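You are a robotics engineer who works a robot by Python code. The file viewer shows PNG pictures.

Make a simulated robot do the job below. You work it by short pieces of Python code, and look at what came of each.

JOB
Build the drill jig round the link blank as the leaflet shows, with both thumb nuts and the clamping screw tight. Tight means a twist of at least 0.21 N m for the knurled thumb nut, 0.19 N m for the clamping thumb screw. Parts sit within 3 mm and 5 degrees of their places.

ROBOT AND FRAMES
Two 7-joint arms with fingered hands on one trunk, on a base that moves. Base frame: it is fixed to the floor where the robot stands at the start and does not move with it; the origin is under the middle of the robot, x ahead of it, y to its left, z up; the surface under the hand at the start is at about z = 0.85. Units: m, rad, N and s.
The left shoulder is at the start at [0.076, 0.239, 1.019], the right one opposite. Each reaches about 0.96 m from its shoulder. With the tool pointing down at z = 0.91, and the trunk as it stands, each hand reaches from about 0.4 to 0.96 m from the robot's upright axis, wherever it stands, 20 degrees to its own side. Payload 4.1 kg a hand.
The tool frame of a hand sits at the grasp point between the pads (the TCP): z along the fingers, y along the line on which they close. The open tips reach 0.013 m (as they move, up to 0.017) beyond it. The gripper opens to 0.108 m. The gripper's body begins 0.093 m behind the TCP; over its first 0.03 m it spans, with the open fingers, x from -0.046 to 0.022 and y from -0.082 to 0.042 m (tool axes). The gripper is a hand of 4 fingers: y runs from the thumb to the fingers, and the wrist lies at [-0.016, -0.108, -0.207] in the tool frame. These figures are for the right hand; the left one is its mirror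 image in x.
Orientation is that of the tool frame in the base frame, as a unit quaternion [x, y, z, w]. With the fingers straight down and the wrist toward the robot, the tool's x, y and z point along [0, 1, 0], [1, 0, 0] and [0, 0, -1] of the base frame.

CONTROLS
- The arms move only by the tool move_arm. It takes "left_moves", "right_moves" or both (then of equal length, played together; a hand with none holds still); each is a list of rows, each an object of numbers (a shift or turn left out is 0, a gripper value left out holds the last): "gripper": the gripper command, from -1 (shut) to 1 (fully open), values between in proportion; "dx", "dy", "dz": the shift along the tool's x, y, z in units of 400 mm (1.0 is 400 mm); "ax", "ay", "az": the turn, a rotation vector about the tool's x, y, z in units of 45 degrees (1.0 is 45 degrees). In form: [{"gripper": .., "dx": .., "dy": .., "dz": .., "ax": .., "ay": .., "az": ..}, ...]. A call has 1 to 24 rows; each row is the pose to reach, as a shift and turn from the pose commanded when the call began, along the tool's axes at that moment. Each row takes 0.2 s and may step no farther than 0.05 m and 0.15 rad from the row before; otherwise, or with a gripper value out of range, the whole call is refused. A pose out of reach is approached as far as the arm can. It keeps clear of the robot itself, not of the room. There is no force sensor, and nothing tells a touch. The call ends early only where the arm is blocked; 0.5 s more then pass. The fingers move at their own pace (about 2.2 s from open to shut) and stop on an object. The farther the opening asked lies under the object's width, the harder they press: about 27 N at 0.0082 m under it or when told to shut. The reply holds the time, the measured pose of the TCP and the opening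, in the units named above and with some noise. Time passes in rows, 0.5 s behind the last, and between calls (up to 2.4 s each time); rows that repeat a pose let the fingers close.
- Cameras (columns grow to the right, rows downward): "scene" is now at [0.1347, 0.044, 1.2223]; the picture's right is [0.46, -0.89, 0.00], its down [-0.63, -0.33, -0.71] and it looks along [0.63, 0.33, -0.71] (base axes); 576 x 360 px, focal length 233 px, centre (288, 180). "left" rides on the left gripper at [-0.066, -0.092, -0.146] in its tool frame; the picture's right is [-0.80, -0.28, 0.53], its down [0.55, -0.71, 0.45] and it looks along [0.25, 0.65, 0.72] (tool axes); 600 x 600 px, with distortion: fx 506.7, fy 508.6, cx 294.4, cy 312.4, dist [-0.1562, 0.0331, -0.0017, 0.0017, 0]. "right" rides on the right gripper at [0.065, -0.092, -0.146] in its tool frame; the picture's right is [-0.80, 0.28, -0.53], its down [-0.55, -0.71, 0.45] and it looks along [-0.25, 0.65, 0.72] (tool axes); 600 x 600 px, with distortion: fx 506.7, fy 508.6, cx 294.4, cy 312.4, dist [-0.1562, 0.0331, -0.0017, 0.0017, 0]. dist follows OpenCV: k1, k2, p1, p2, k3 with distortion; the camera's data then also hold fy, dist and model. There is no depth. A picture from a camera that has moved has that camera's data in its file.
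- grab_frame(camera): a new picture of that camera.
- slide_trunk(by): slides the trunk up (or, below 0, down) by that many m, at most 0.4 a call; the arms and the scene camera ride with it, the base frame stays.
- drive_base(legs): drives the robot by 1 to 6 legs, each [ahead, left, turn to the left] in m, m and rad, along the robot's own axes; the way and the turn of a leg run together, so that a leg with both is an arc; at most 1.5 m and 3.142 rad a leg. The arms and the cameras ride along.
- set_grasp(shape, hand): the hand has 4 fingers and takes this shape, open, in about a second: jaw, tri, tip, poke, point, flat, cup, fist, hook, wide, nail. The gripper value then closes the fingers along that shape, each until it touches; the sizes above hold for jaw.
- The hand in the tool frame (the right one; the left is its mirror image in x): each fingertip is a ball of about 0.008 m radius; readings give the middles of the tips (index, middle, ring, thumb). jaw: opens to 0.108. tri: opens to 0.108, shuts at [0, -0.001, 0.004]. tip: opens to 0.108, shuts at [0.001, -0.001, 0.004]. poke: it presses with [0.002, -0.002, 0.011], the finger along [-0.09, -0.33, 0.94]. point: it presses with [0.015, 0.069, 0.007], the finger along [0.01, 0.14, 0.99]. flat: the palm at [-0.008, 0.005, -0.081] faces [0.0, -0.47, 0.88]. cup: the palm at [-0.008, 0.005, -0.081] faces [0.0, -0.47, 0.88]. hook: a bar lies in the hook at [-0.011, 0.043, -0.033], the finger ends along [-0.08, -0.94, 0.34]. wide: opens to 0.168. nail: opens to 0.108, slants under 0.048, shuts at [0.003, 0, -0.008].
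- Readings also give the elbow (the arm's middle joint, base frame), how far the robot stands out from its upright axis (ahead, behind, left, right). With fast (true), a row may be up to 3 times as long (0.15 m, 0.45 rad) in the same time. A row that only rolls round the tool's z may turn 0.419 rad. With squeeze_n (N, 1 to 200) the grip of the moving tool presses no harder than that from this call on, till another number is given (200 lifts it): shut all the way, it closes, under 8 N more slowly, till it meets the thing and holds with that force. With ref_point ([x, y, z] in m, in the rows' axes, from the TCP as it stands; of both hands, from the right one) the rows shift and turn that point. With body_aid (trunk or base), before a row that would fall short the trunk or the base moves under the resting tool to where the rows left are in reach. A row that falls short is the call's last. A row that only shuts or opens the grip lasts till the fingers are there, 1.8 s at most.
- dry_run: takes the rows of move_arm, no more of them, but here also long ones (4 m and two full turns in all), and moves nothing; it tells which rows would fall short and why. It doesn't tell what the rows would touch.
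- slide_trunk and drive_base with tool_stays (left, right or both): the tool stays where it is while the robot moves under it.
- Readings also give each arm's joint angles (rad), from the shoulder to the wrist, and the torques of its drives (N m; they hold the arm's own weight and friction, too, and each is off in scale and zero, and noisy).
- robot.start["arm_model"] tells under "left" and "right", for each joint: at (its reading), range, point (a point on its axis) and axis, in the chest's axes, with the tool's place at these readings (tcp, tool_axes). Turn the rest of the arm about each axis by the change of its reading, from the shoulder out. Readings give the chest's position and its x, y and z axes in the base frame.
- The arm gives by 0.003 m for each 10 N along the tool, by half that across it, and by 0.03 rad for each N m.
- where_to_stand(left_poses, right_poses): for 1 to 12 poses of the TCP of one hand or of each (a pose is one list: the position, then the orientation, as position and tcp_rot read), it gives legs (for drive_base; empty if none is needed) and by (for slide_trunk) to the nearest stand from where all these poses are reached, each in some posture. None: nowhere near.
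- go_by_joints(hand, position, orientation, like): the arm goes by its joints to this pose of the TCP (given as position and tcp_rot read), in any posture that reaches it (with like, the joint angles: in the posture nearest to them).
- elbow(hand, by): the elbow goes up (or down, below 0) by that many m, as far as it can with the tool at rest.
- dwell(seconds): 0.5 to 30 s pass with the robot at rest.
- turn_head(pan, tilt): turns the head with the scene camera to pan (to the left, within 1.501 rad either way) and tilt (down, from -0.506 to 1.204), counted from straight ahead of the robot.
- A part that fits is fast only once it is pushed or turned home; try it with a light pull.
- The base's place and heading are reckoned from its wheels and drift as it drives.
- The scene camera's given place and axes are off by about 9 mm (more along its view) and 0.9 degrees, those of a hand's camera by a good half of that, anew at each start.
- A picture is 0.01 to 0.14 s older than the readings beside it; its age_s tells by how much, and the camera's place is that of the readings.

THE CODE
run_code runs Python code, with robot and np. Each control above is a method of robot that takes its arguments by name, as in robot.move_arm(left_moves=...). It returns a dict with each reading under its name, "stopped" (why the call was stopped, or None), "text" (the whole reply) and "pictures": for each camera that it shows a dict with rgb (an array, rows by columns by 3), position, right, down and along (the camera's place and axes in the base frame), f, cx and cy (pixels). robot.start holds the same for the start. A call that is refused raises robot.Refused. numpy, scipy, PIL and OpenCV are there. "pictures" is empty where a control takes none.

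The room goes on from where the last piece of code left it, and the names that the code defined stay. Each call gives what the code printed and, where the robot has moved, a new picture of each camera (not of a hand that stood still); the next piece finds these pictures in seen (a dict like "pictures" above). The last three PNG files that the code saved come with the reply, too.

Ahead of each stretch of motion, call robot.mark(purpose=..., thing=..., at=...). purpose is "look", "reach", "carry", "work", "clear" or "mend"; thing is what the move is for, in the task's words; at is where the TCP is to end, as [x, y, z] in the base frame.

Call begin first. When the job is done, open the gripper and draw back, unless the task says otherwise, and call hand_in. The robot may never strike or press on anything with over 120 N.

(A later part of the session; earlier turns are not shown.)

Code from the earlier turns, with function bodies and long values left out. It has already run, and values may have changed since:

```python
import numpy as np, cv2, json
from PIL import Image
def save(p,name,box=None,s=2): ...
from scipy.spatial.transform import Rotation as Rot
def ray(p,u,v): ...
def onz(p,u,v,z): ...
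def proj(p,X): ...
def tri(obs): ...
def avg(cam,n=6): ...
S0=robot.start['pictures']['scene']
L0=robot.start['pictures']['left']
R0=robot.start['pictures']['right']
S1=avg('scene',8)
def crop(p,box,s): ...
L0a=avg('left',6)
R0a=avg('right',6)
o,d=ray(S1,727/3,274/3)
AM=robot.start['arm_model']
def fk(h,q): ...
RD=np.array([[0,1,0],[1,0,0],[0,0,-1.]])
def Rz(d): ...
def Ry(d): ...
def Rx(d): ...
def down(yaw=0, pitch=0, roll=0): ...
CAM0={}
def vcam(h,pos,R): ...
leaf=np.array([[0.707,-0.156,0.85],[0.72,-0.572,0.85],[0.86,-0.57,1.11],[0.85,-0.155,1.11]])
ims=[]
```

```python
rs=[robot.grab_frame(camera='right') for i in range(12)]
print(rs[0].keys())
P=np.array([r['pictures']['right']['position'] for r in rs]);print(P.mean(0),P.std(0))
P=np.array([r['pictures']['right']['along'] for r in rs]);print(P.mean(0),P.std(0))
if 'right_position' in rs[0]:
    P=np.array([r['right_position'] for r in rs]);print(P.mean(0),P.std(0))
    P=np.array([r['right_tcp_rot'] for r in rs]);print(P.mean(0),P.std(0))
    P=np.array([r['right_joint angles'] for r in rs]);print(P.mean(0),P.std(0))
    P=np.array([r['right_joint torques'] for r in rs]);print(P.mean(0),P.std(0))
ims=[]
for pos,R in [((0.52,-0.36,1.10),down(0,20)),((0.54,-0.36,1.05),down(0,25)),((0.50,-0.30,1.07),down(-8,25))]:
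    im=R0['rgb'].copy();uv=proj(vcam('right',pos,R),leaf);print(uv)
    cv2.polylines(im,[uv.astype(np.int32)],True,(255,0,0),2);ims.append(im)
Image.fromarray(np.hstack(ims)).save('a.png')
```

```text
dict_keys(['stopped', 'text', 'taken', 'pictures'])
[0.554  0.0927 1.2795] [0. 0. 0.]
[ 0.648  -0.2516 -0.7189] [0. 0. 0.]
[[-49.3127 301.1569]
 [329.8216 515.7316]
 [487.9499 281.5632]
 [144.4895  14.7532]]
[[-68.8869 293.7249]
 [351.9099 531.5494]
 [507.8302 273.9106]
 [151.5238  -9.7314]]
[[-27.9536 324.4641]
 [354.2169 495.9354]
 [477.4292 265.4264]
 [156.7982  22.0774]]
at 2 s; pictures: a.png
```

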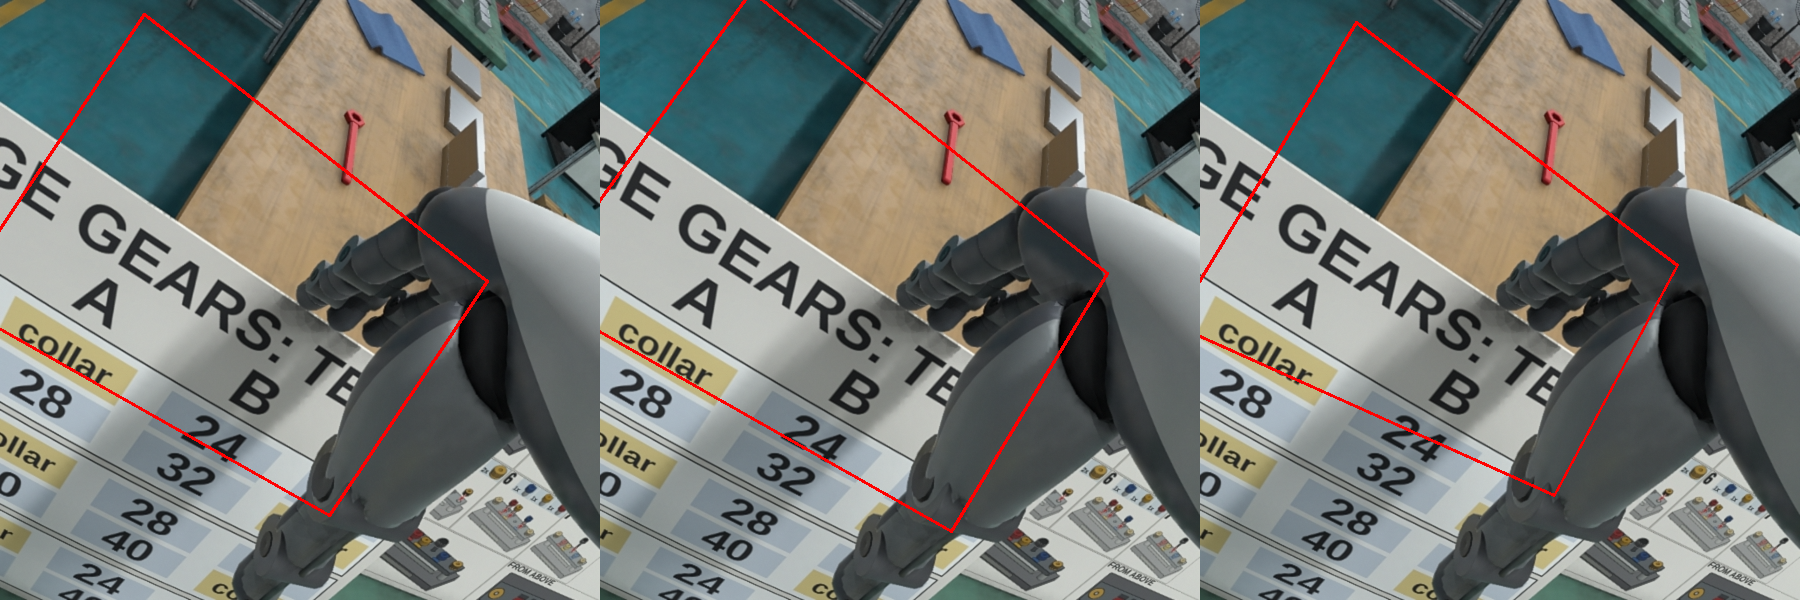

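```python
from scipy.spatial.transform import Slerp
from scipy.interpolate import PchipInterpolator
CMD={}
CMD['left']=[np.array([0.4547,0.4999,1.1311]),RD.copy(),1.0]
CMD['right']=[np.array([0.6475,0.0281,1.1358]),RD.copy(),1.0]
LOG=[];last=robot.start
def g_of(gap): return float(np.clip(gap/0.108*2-1,-1,1))
def mkrows(h,poses):
    p0,R0_,g0=CMD[h];rows=[]
    for p,R,g in poses:
        d=R0_.T@(np.array(p)-p0)/0.4;a=Rot.from_matrix(R0_.T@R).as_rotvec()/(np.pi/4)
        rows.append(dict(gripper=float(g),dx=float(d[0]),dy=float(d[1]),dz=float(d[2]),ax=float(a[0]),ay=float(a[1]),az=float(a[2])))
    return rows
def path(h,wps,v=0.04,w=0.13,n=None,start=None,ease=True):
    # smooth path through the waypoints (pos,R,grip); None keeps the value before
    cur=list(start or CMD[h]);W=[cur]
    for x in wps:
        x=list(x)+[None]*(3-len(x));cur=[np.array(x[0],float) if x[0] is not None else cur[0],x[1] if x[1] is not None else cur[1],x[2] if x[2] is not None else cur[2]];W.append(cur)
    c=[0]
    for a,b in zip(W[:-1],W[1:]):
        c.append(c[-1]+max(np.linalg.norm(a[0]-b[0])/v,Rot.from_matrix(a[1].T@b[1]).magnitude()/w,1e-3))
    P=PchipInterpolator(c,np.array([x[0] for x in W]));S=Slerp(c,Rot.from_matrix([x[1] for x in W]))
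    N=n or max(1,int(np.ceil(c[-1]*(1.15 if ease else 1))))
    while True:
        u=np.arange(1,N+1)/N
        if ease and N>3:
            sp=np.minimum(1,np.minimum(np.arange(1,N+1),np.arange(N,0,-1))/2.2);u=np.cumsum(sp)/sp.sum()
        s=np.clip(u*c[-1],0,c[-1])
        out=[(P(t),S(t).as_matrix(),float(np.interp(t,c,[x[2] for x in W]))) for t in s]
        q=[W[0]]+out
        if all(np.linalg.norm(a[0]-b[0])<0.0495 and Rot.from_matrix(a[1].T@b[1]).magnitude()<(0.148 if w<0.15 else 0.415) for a,b in zip(q[:-1],q[1:])): return out
        N+=1
def meas(h,r=None):
    r=r or last;return np.array(r[h+'_position']),Rot.from_quat(r[h+'_tcp_rot']).as_matrix()
def report(h,r):
    p,R=meas(h,r)
    print(h,'t',r['time_s'],'pos',p,'err mm',np.round((p-CMD[h][0])*1e3,1),'rot err deg',np.round(np.degrees(Rot.from_matrix(R@CMD[h][1].T).as_rotvec()),1),'gap',r[h+'_finger_gap'],'\n   q',r[h+'_joint angles'],'tau',r[h+'_joint torques'],'stopped',r['stopped'])
def play(left=None,right=None,quiet=False,**kw):
    global last
    seq={h:list(s) for h,s in (('left',left),('right',right)) if s}
    N=max(len(s) for s in seq.values())
    for s in seq.values(): s+= [s[-1]]*(N-len(s))
    k=int(np.ceil(N/24));m=int(np.ceil(N/k))
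    for i in range(0,N,m):
        r=robot.move_arm(**{h+'_moves':mkrows(h,s[i:i+m]) for h,s in seq.items()},**kw)
        last=r
        for h,s in seq.items():
            e=s[i:i+m][-1];CMD[h]=[np.array(e[0]),e[1],e[2]]
        LOG.append(dict(r=r,cmd={h:list(CMD[h]) for h in CMD}))
        if r['stopped']:
            print(r['text']);break
    if not quiet:
        for h in seq: report(h,r)
    return r
def dry(h,poses):
    idx=np.unique(np.linspace(0,len(poses)-1,min(24,len(poses))).round().astype(int))
    t=robot.dry_run(**{h+'_moves':mkrows(h,[poses[i] for i in idx])})['text'];print(t);return t
pp=path('right',[((0.58,-0.10,1.15),down(0,5)),((0.56,-0.39,1.07),down(-3,20))])
dry('right',pp);print(len(pp))
robot.mark(purpose="look",thing="leaflet",at=[0.56,-0.39,1.07])
r=play(right=pp);print(r['text'])
R1=avg('right',6);save(R1,'a.png',None,2.5)
```

```text
every row is in reach
right fingertips at the last pose, as now bent (base frame): [[0.618, -0.386, 1.087], [0.618, -0.405, 1.088], [0.616, -0.423, 1.091], [0.502, -0.396, 1.047]]
13
right t 5.3 pos [ 0.559  -0.3909  1.0687] err mm [-1.  -0.9 -1.3] rot err deg [-0.2 -0.1  0.1] gap 0.1076 
   q [1.382, 1.855, -0.916, 1.991, -1.705, 1.035, -2.429] tau [10.69, 7.8, 13.96, -4.35, 0.08, -1.42, 0.2] stopped None
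time_s: 5.3
left_position: [0.4545, 0.4978, 1.1304]
left_tcp_rot: [0.707, 0.707, 0.0, 0.0]
left_finger_gap: 0.1075
left_shape: jaw
left_fingertips: [[-0.0083, 0.0613, 0.0045], [0.0109, 0.063, 0.0043], [0.0276, 0.0617, 0.0005], [0.0064, -0.0608, 0.0018]]
left_joint angles: [0.272, 1.731, 0.574, 1.997, 1.751, -1.695, 0.578]
left_joint torques: [10.74, 18.04, 8.06, -2.23, -1.1, 0.47, 0.09]
left_elbow: [0.1097, 0.612, 1.105]
right_position: [0.559, -0.3909, 1.0687]
right_tcp_rot: [0.714, 0.679, 0.119, 0.128]
right_finger_gap: 0.1076
right_shape: jaw
right_fingertips: [[0.0086, 0.0608, 0.0041], [-0.0109, 0.0618, 0.0044], [-0.0283, 0.0622, 0.0005], [-0.007, -0.061, 0.0023]]
right_joint angles: [1.382, 1.855, -0.916, 1.991, -1.705, 1.035, -2.429]
right_joint torques: [10.69, 7.8, 13.96, -4.35, 0.08, -1.42, 0.2]
right_elbow: [0.1261, -0.5988, 1.1617]
right joints allow a turn about the tool's z of: [5.76, -0.349]
trunk travel left (down, up): [-0.525, 0.415]
robot x, y, heading: [0.0016, -0.001, -0.0]
stands out: [0.632, 0.289, 0.685, 0.675]
chest position: [0.003, -0.0005, 1.017]
chest axes: [[1.0, -0.0001, -0.0023], [0.0001, 1.0, -0.0002], [0.0023, 0.0002, 1.0]]
head pan, tilt: [-0.353, 0.548]
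at 5 s; pictures: scene, right, a.png
```

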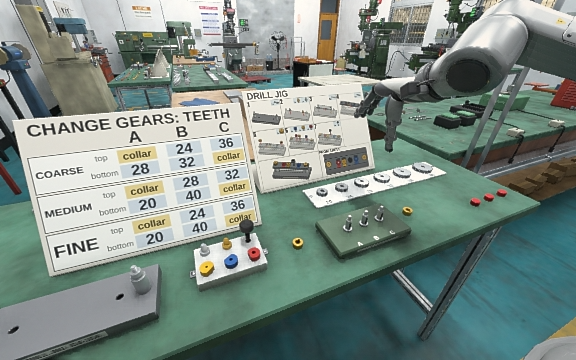

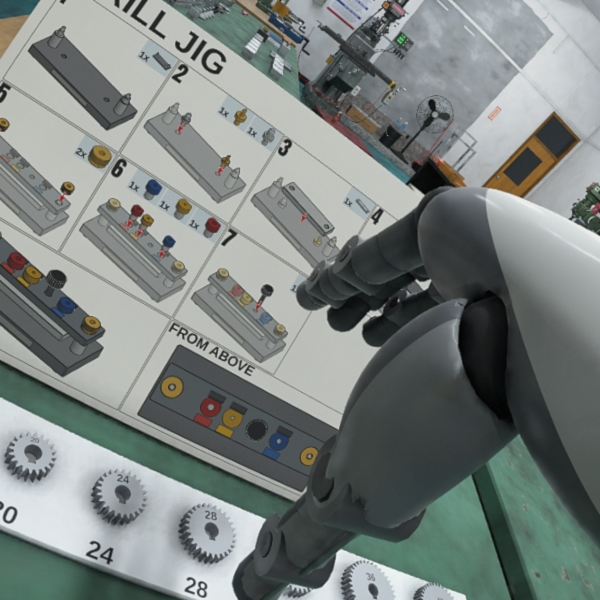

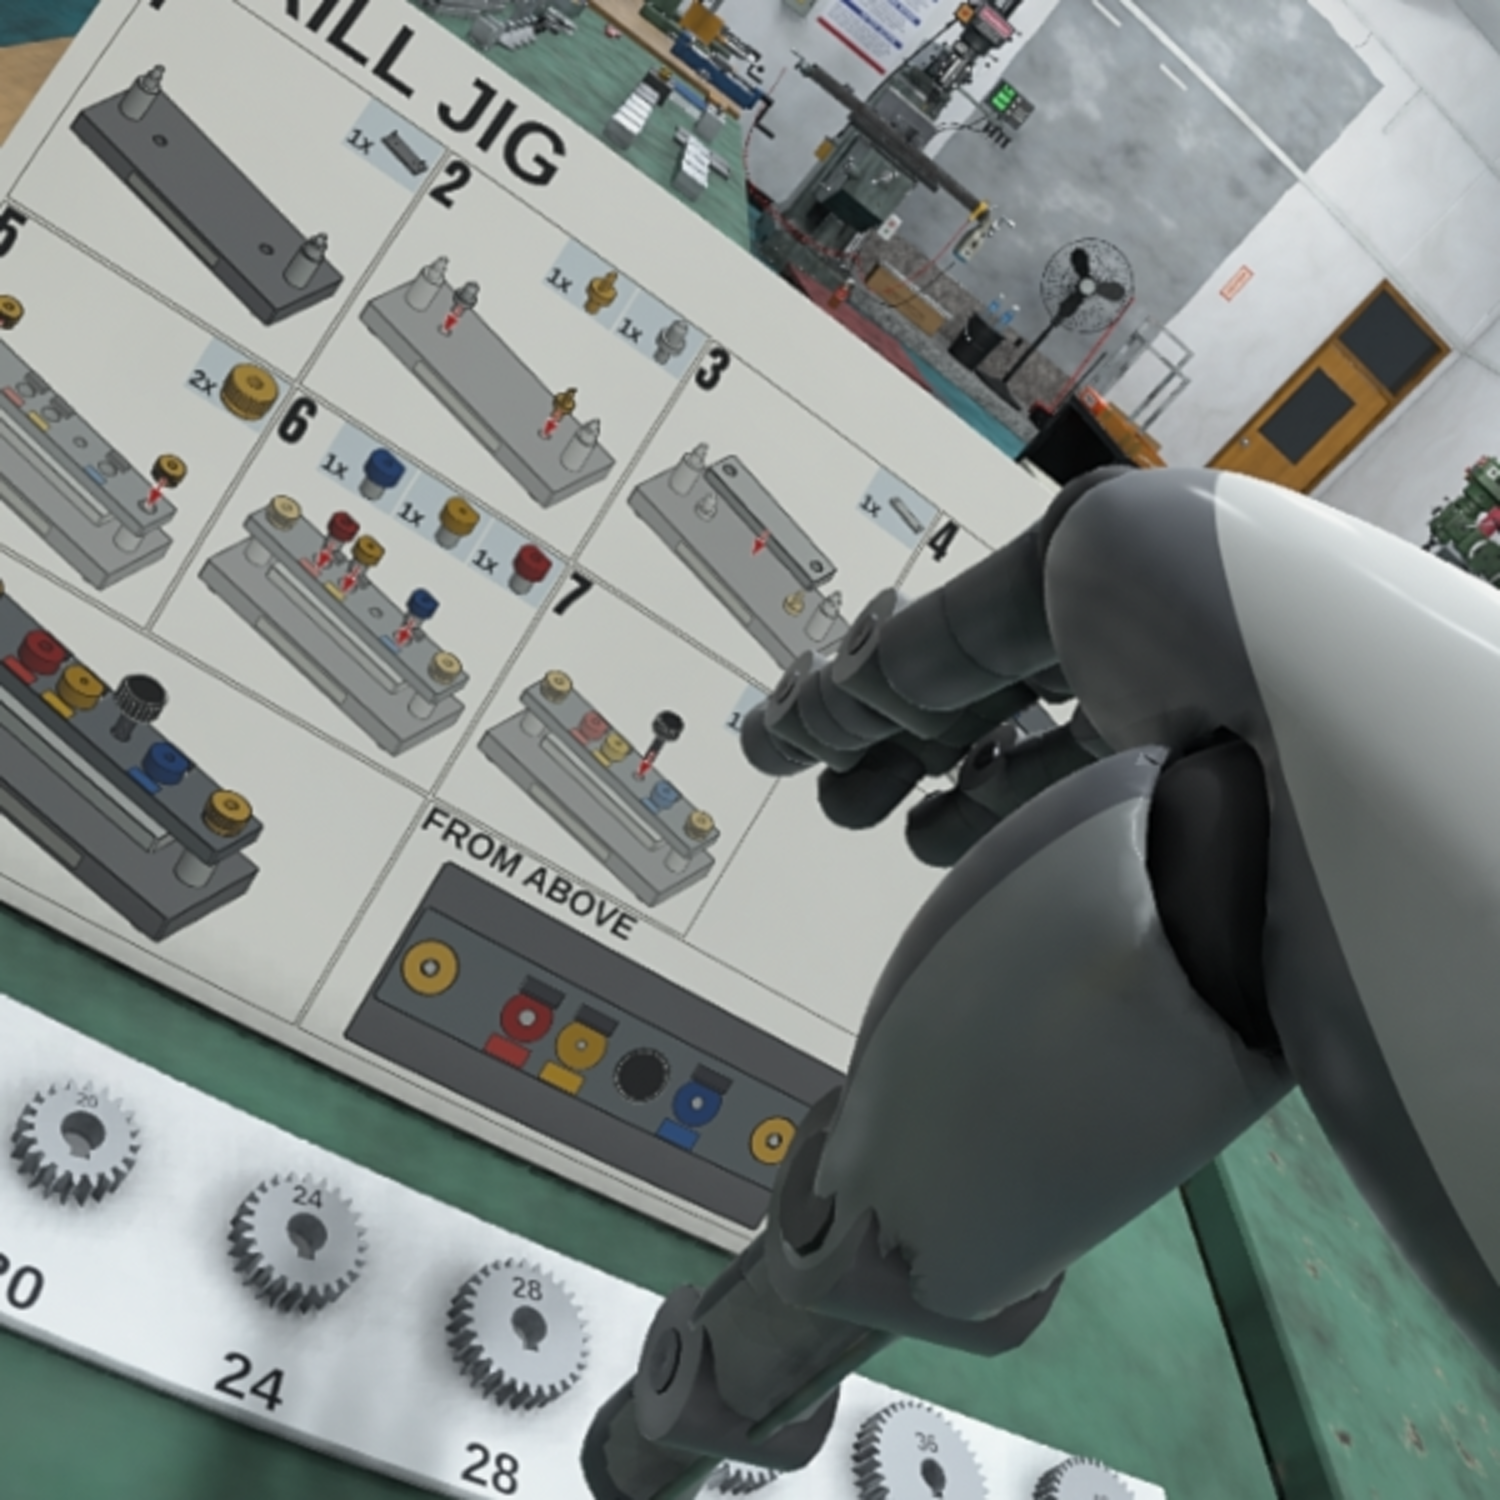

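```python
R1=avg('right',16)
M=cv2.getRotationMatrix2D((220,160),32,9);M[:,2]+=np.array([800-220,550-160])
Image.fromarray(cv2.warpAffine(R1['rgb'],M,(1700,1100),flags=cv2.INTER_LANCZOS4)).save('a.png')
M=cv2.getRotationMatrix2D((300,220),32,9);M[:,2]+=np.array([600-300,450-220])
Image.fromarray(cv2.warpAffine(R1['rgb'],M,(1200,900),flags=cv2.INTER_LANCZOS4)).save('b.png')
S2=avg('scene',6);save(S2,'c.png',(280,130,576,280),6)
```

```text
at 5 s; pictures: a.png, b.png, c.png
```

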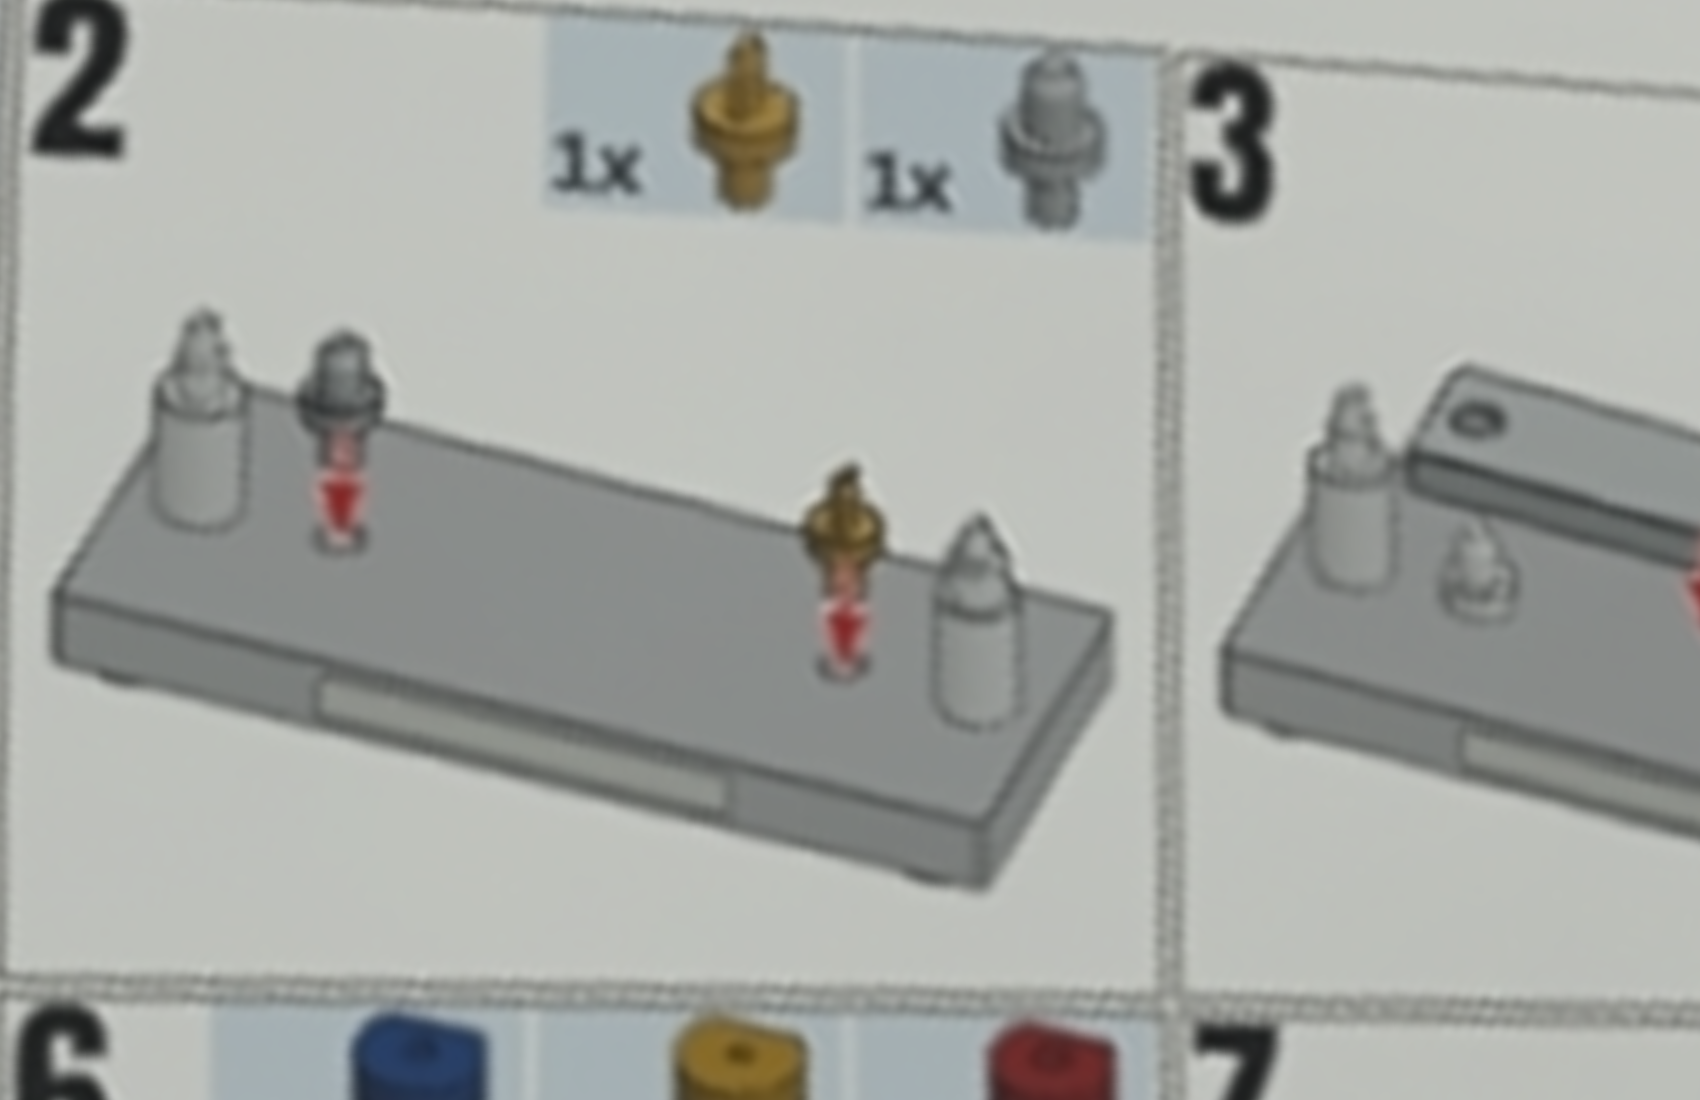

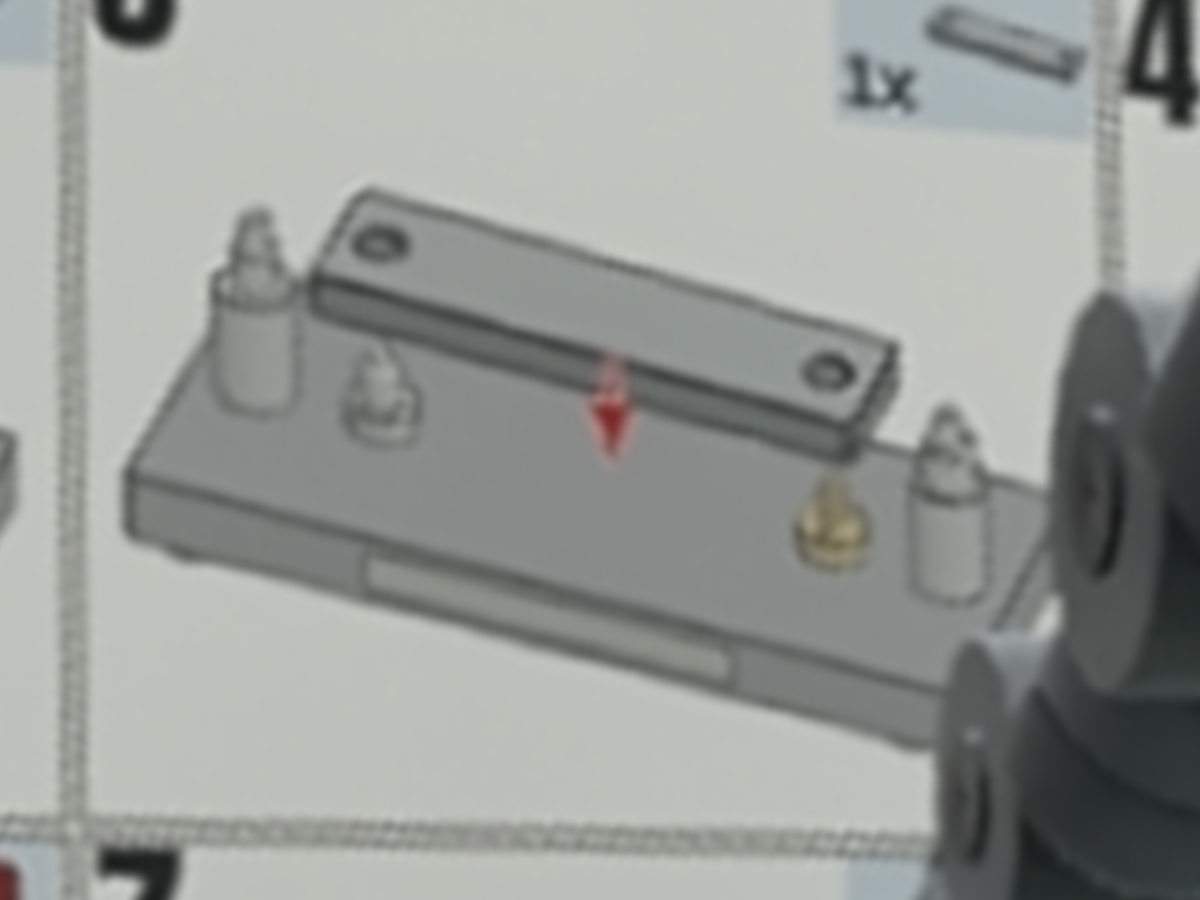

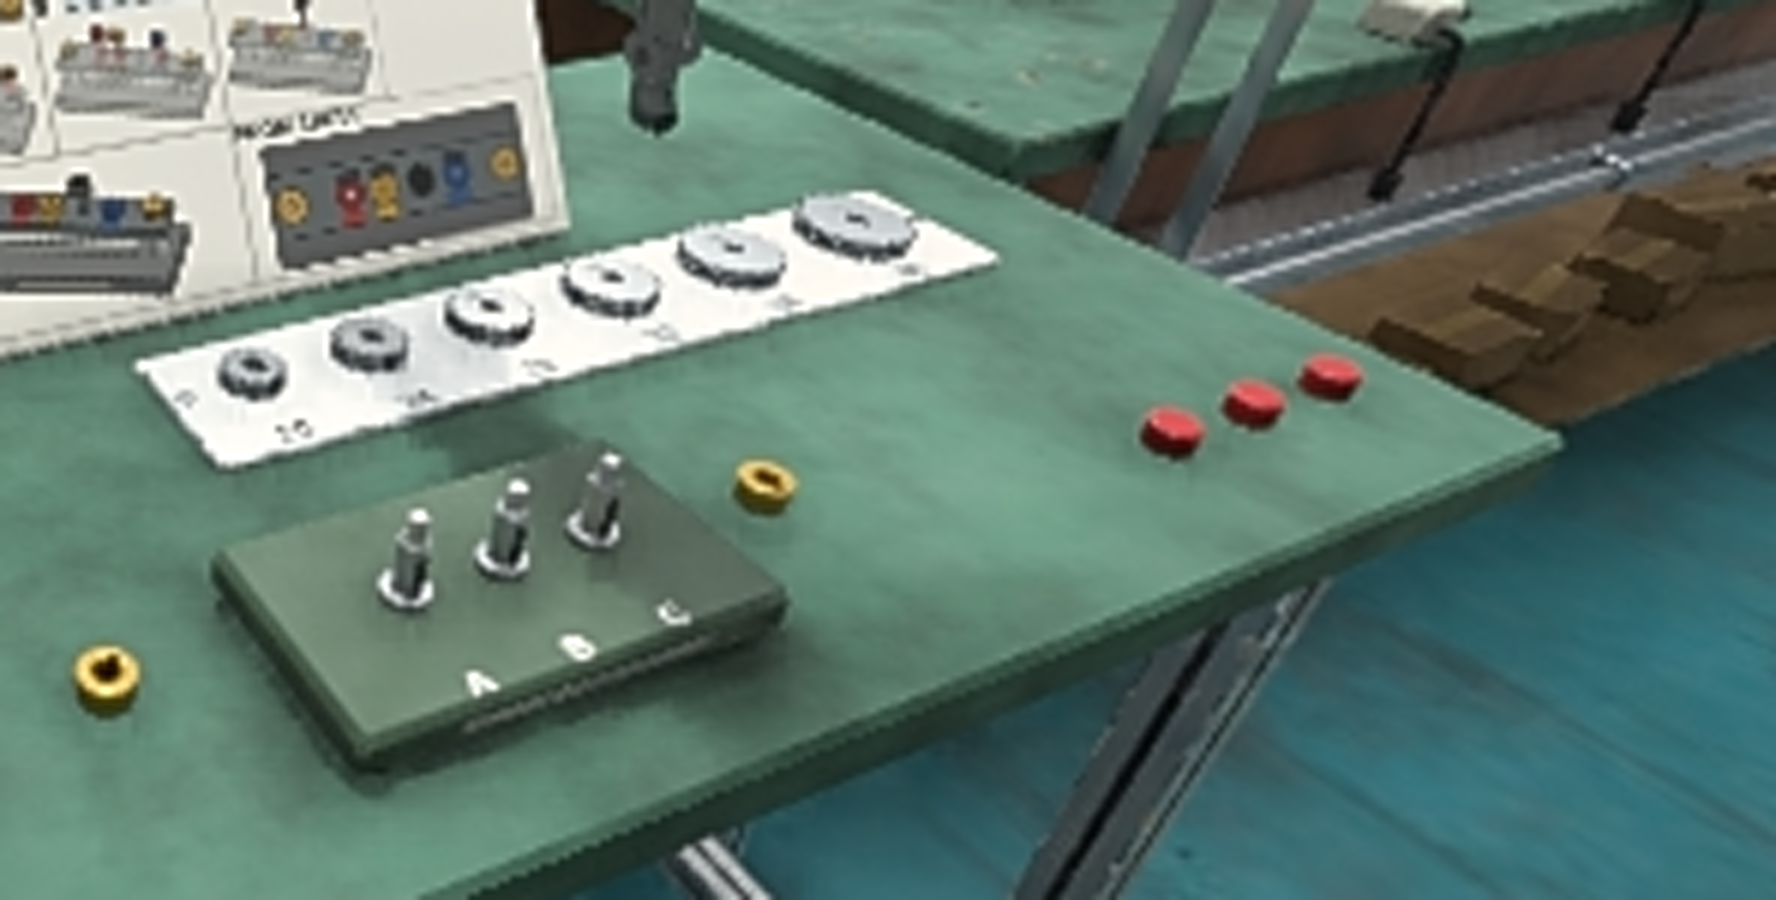

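```python
print(onz(S2,616/3,752/3,0.875),onz(S2,683/3,735/3,0.875),onz(S2,742/3,680/3,0.92))
robot.mark(purpose="reach",thing="round locating pin",at=[0.50,0.015,0.885])
r=robot.set_grasp(shape='tri',hand='right');print(r['right_fingertips'])
r=robot.turn_head(pan=0.30,tilt=0.80)
pp=path('right',[((0.49,-0.20,1.04),down(0,5),g_of(0.06)),((0.465,-0.04,0.99),down(0,0),g_of(0.035))])
dry('right',pp)
r=play(right=pp);print(r['right_fingertips'],r['right_elbow'],r['chest position'])
R2=avg('right',6);save(R2,'a.png',None,2.5)
S3=avg('scene',6);save(S3,'b.png',None,3)
```

```text
[0.5129 0.0096 0.875 ] [ 0.5127 -0.035   0.875 ] [ 0.5038 -0.0787  0.92  ]
[[0.0098, 0.0615, 0.0039], [-0.0109, 0.0618, 0.0044], [-0.0269, -0.0076, -0.0571], [-0.007, -0.061, 0.0023]]
every row is in reach
right fingertips at the last pose, as now bent (base frame): [[0.525, -0.032, 0.986], [0.526, -0.052, 0.986], [0.457, -0.069, 1.05], [0.403, -0.049, 0.988]]
right t 10.3 pos [ 0.4658 -0.0416  0.9917] err mm [ 0.8 -1.6  1.7] rot err deg [-0.1  0.1  0.2] gap 0.034 
   q [1.792, 0.887, -1.058, 2.112, -1.733, 1.73, -1.559] tau [19.58, 6.85, 13.12, -4.22, -0.23, -0.61, 0.18] stopped None
[[0.0088, 0.0236, 0.0043], [-0.0101, 0.0229, 0.003], [-0.0272, -0.0067, -0.061], [-0.0012, -0.0242, 0.0035]] [0.416, -0.3844, 1.1854] [0.0023, 0.0012, 1.0195]
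at 10 s; pictures: scene, right, a.png, b.png
```

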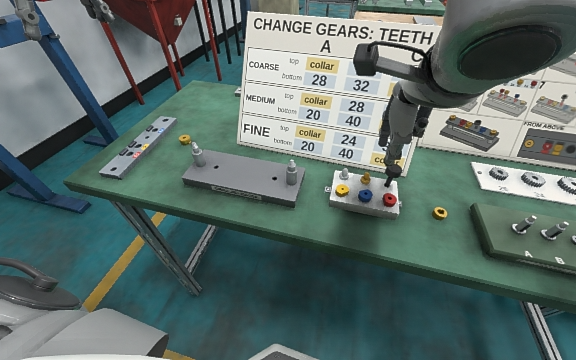

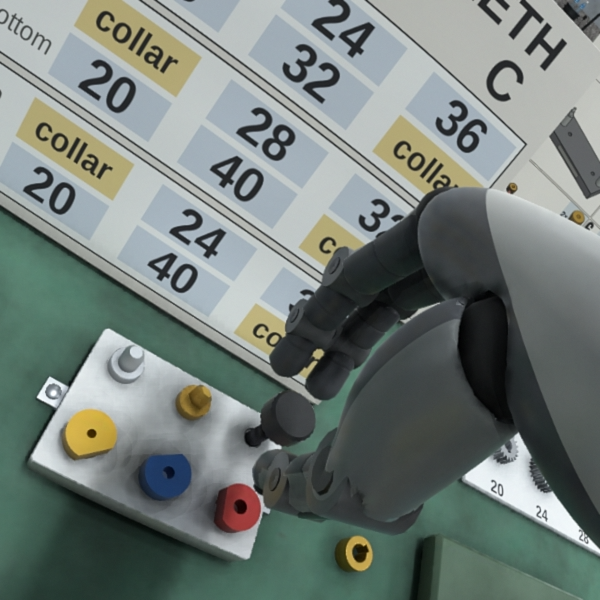

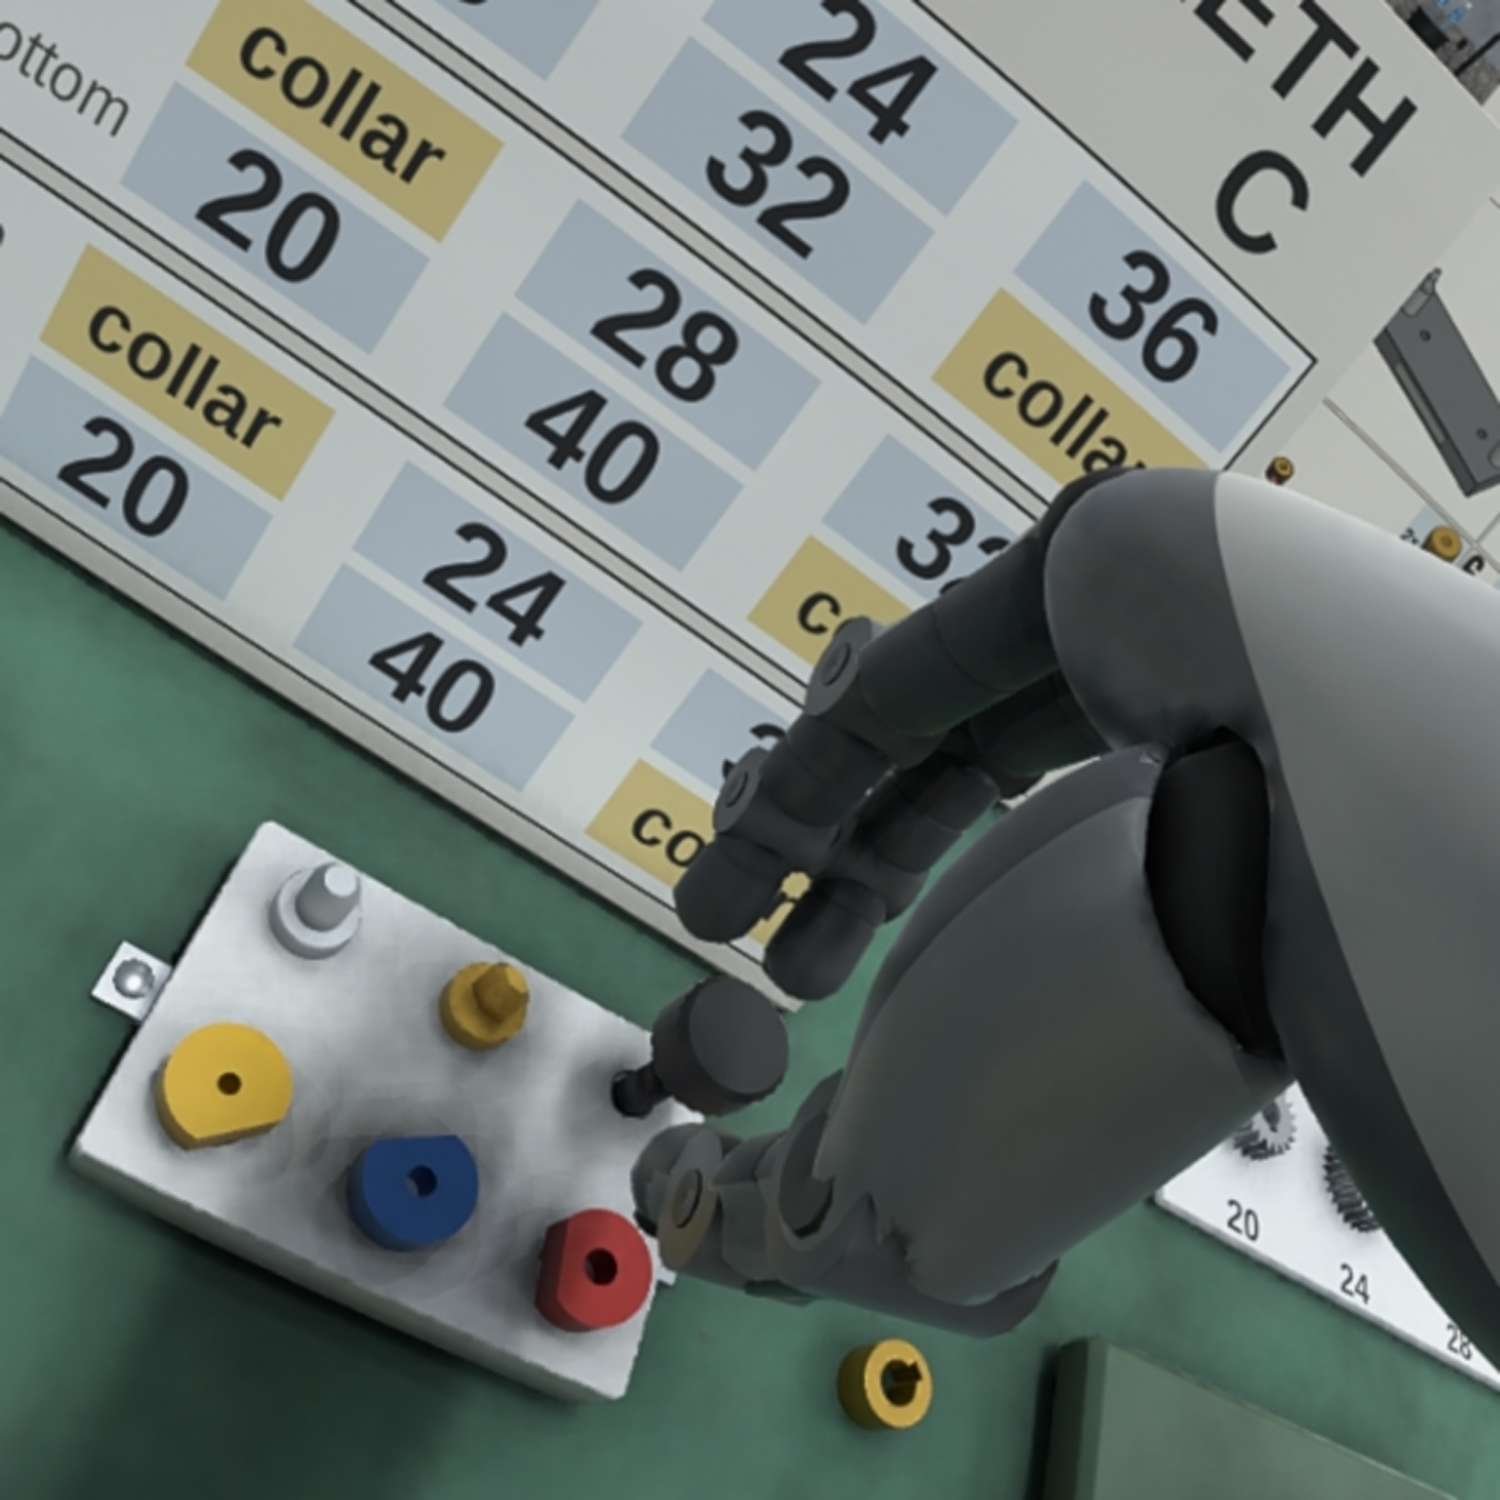

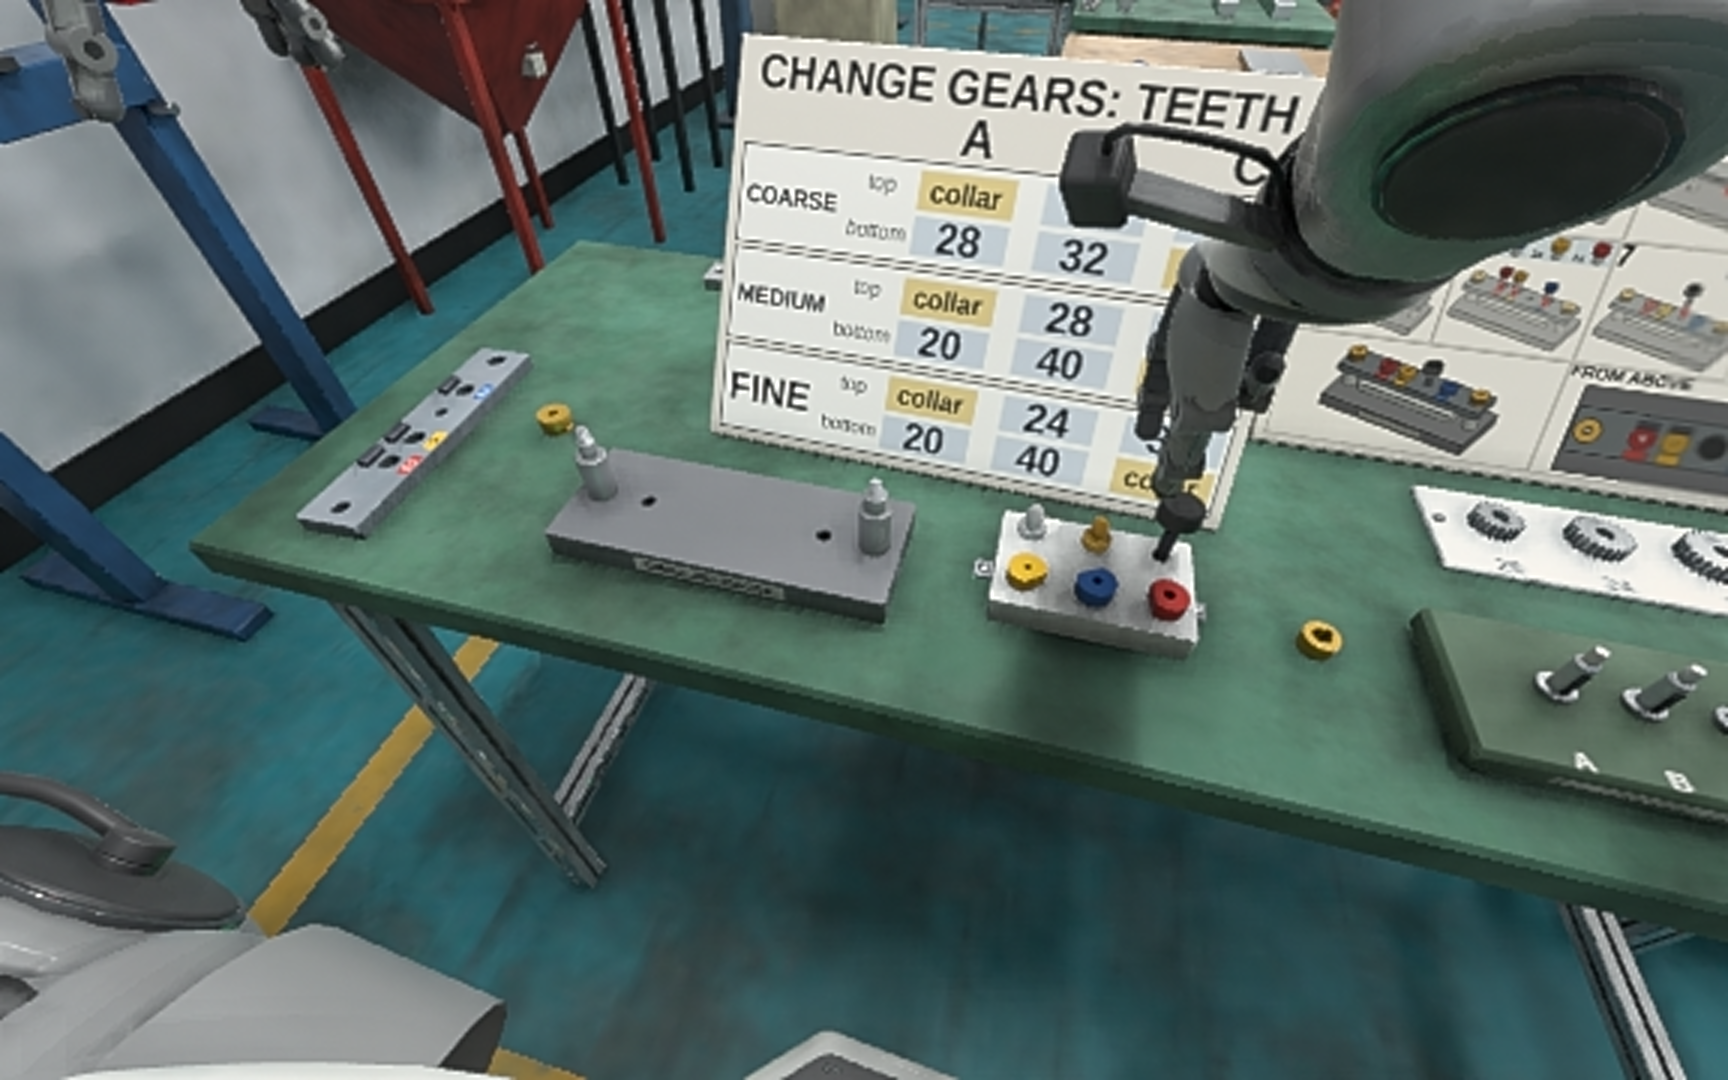

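```python
def zoom(p,c,half=40,s=12,marks=None,grid=10,gain=1.0):
    u0,v0=int(round(c[0]-half)),int(round(c[1]-half))
    M=np.array([[s,0,-u0*s],[0,s,-v0*s]],float)
    im=cv2.warpAffine(p['rgb'],M,(2*half*s,2*half*s),flags=cv2.INTER_CUBIC)
    if gain!=1: im=(255*(im/255.)**(1/gain)).astype(np.uint8)
    if grid:
        for u in range((u0//grid+1)*grid,u0+2*half,grid):
            cv2.line(im,((u-u0)*s,0),((u-u0)*s,12),(255,0,255),1);cv2.putText(im,str(u),((u-u0)*s-14,26),0,0.45,(255,0,255),1)
            for v in range((v0//grid+1)*grid,v0+2*half,grid): cv2.drawMarker(im,((u-u0)*s,(v-v0)*s),(255,0,255),0,5,1)
        for v in range((v0//grid+1)*grid,v0+2*half,grid):
            cv2.putText(im,str(v),(2,(v-v0)*s+4),0,0.45,(255,0,255),1)
    for m in (marks or []):
        col=(255,0,0)
        if isinstance(m,tuple) and len(m)==2 and isinstance(m[1],tuple): m,col=m
        m=np.atleast_2d(m);q=((m-[u0,v0])*s*16).round().astype(np.int32)
        if len(m)==1: cv2.circle(im,tuple(int(x) for x in q[0]),3*16,col,1,cv2.LINE_AA,4)
        else: cv2.polylines(im,[q],False,col,1,cv2.LINE_AA,4)
    return im
def show(ims,name='a.png',cols=None):
    cols=cols or len(ims);H=max(i.shape[0] for i in ims);W=max(i.shape[1] for i in ims)
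    ims=[np.pad(i,((0,H-i.shape[0]),(0,W-i.shape[1]),(0,0))) for i in ims]
    while len(ims)%cols: ims.append(np.zeros_like(ims[0]))
    Image.fromarray(np.vstack([np.hstack(ims[i:i+cols]) for i in range(0,len(ims),cols)])).save(name)
def circ(c,r,n=48,R=np.eye(3)):
    t=np.linspace(0,2*np.pi,n+1);return np.array(c)+np.stack([r*np.cos(t),r*np.sin(t),0*t],1)@R.T
show([zoom(R2,(127,364),30,14),zoom(R2,(194,401),30,14)])
def camRt(p): return np.stack([p['right'],p['down'],p['along']],1),np.array(p['position'])
for e in LOG:
    r=e['r'];p=r['pictures']['right'];Rc,tc=camRt(p);pc,Rcm,_=e['cmd']['right'];pm,Rm=meas('right',r)
    f,Rf,_,_=fk('right',r['right_joint angles']);C=np.array(r['chest axes']).T
    print('cam in cmd tool',Rcm.T@(tc-pc),'in meas tool',Rm.T@(tc-pm),'fk',C@f+r['chest position'],pm,pc)
    print(Rcm.T@Rc)
for p in (R1,R2): print(p['position'],p['along'])
print(LOG[-1]['r']['pictures']['right']['position'])
```

```text
Traceback (most recent call last):
  File "code11", line 30, in <module>
    r=e['r'];p=r['pictures']['right'];Rc,tc=camRt(p);pc,Rcm,_=e['cmd']['right'];pm,Rm=meas('right',r)
               ~~~~~~~~~~~~~^^^^^^^^^
KeyError: 'right'
at 10 s; pictures: a.png
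```

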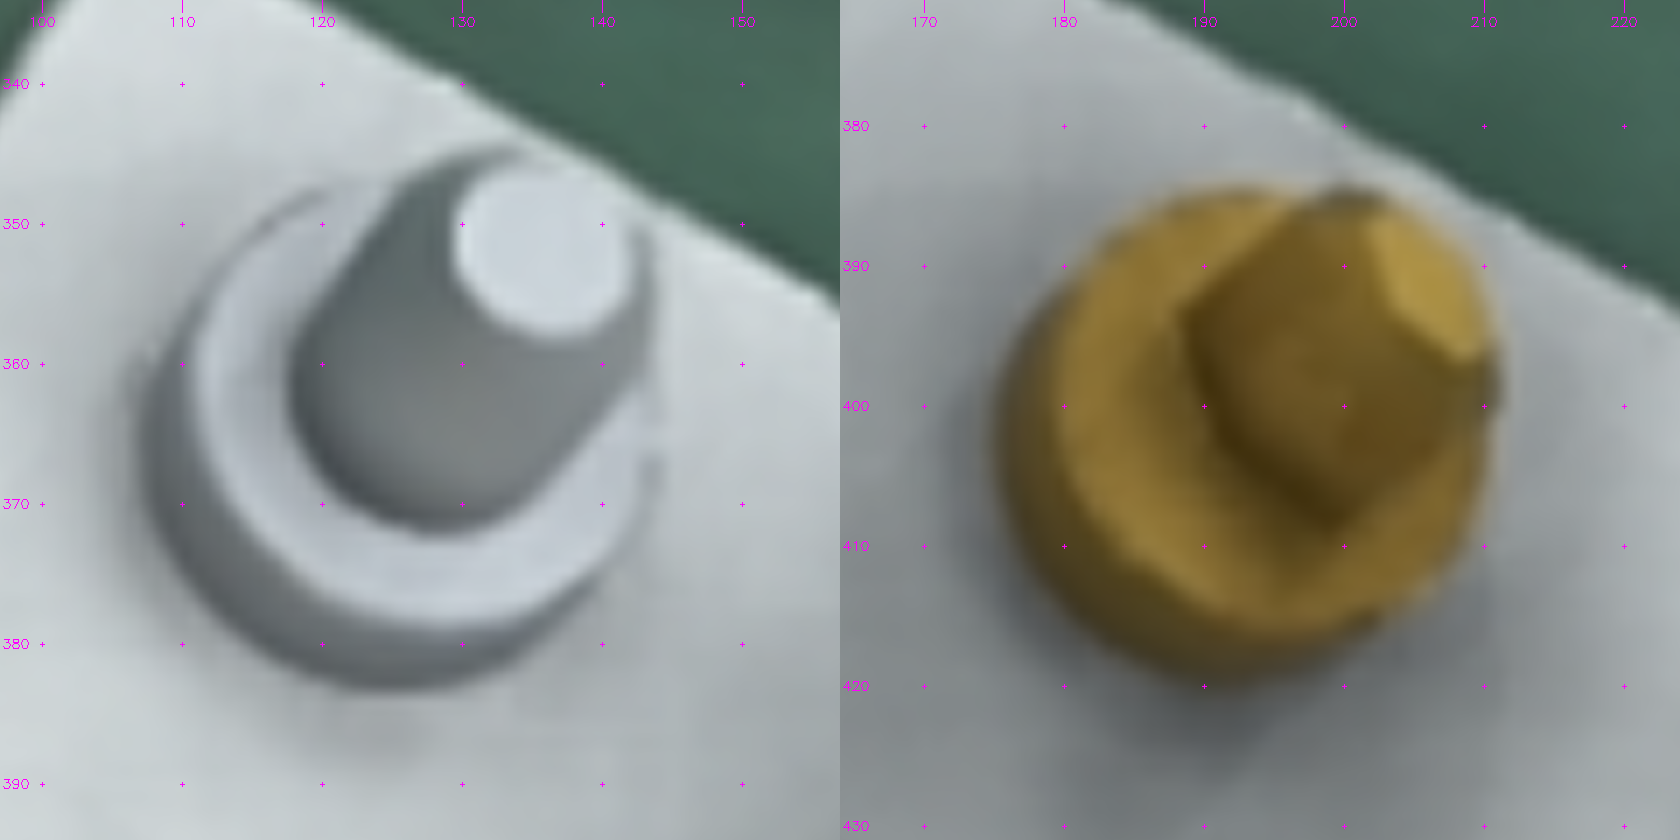

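```python
for e,p in zip(LOG,(R1,R2)):
    r=e['r'];Rc,tc=camRt(p);pc,Rcm,_=e['cmd']['right'];pm,Rm=meas('right',r)
    f,Rf,_,_=fk('right',r['right_joint angles']);C=np.array(r['chest axes']).T
    print('cam in cmd tool',Rcm.T@(tc-pc),'in meas tool',Rm.T@(tc-pm),'fk',C@f+r['chest position'],pm,pc)
    print(Rcm.T@Rc)
print(seen['right']['position'],R2['position'])
print(tri([(R2,135.8,352.2),(S3,1036/3,509/3)]))
print(tri([(R2,229/2.5,1083/2.5),(S3,1027/3,567/3)]))
print(tri([(R2,421/2.5,1181/2.5),(S3,1097/3,580/3)]))
print(tri([(R2,601/2.5,1267/2.5),(S3,1171/3,594/3)]))
print(proj(R2,np.array(CMD['right'][0])+np.array(last['right_fingertips'])@RD.T))
show([zoom(R2,(300,400),100,5,marks=list(proj(R2,np.array(CMD['right'][0])+np.array(last['right_fingertips'])@RD.T)),grid=20,gain=1.6)])
```

```text
cam in cmd tool [ 0.0637 -0.0935 -0.1437] in meas tool [ 0.0645 -0.0917 -0.145 ] fk [ 0.5572 -0.3941  1.0696] [ 0.559  -0.3909  1.0687] [ 0.56 -0.39  1.07]
[[-0.7957 -0.5527 -0.2479]
 [ 0.2848 -0.7025  0.6521]
 [-0.5346  0.4482  0.7165]]
cam in cmd tool [ 0.0636 -0.093  -0.1448] in meas tool [ 0.0653 -0.0938 -0.1431] fk [ 0.4614 -0.0439  0.9942] [ 0.4658 -0.0416  0.9917] [ 0.465 -0.04   0.99 ]
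[[-0.7971 -0.5505 -0.2482]
 [ 0.2848 -0.7052  0.6492]
 [-0.5324  0.4468  0.7189]]
[0.372  0.0236 1.1348] [0.372  0.0236 1.1348]
(array([0.5016, 0.0161, 0.8959]), [array([-4. , -2.3]), array([1.2, 0.2])])
(array([0.4562, 0.0139, 0.8864]), [array([-4.9, -2.6]), array([1.4, 0.2])])
(array([ 0.4577, -0.0292,  0.8875]), [array([-4.1, -1.4]), array([ 1.2, -0. ])])
(array([ 0.4603, -0.0732,  0.8867]), [array([-2.5, -0.5]), array([ 0.8, -0.1])])
[[287.9858 350.0363]
 [327.4459 375.5026]
 [480.6019 407.0403]
 [271.5508 471.8551]]
at 10 s; pictures: a.png
```

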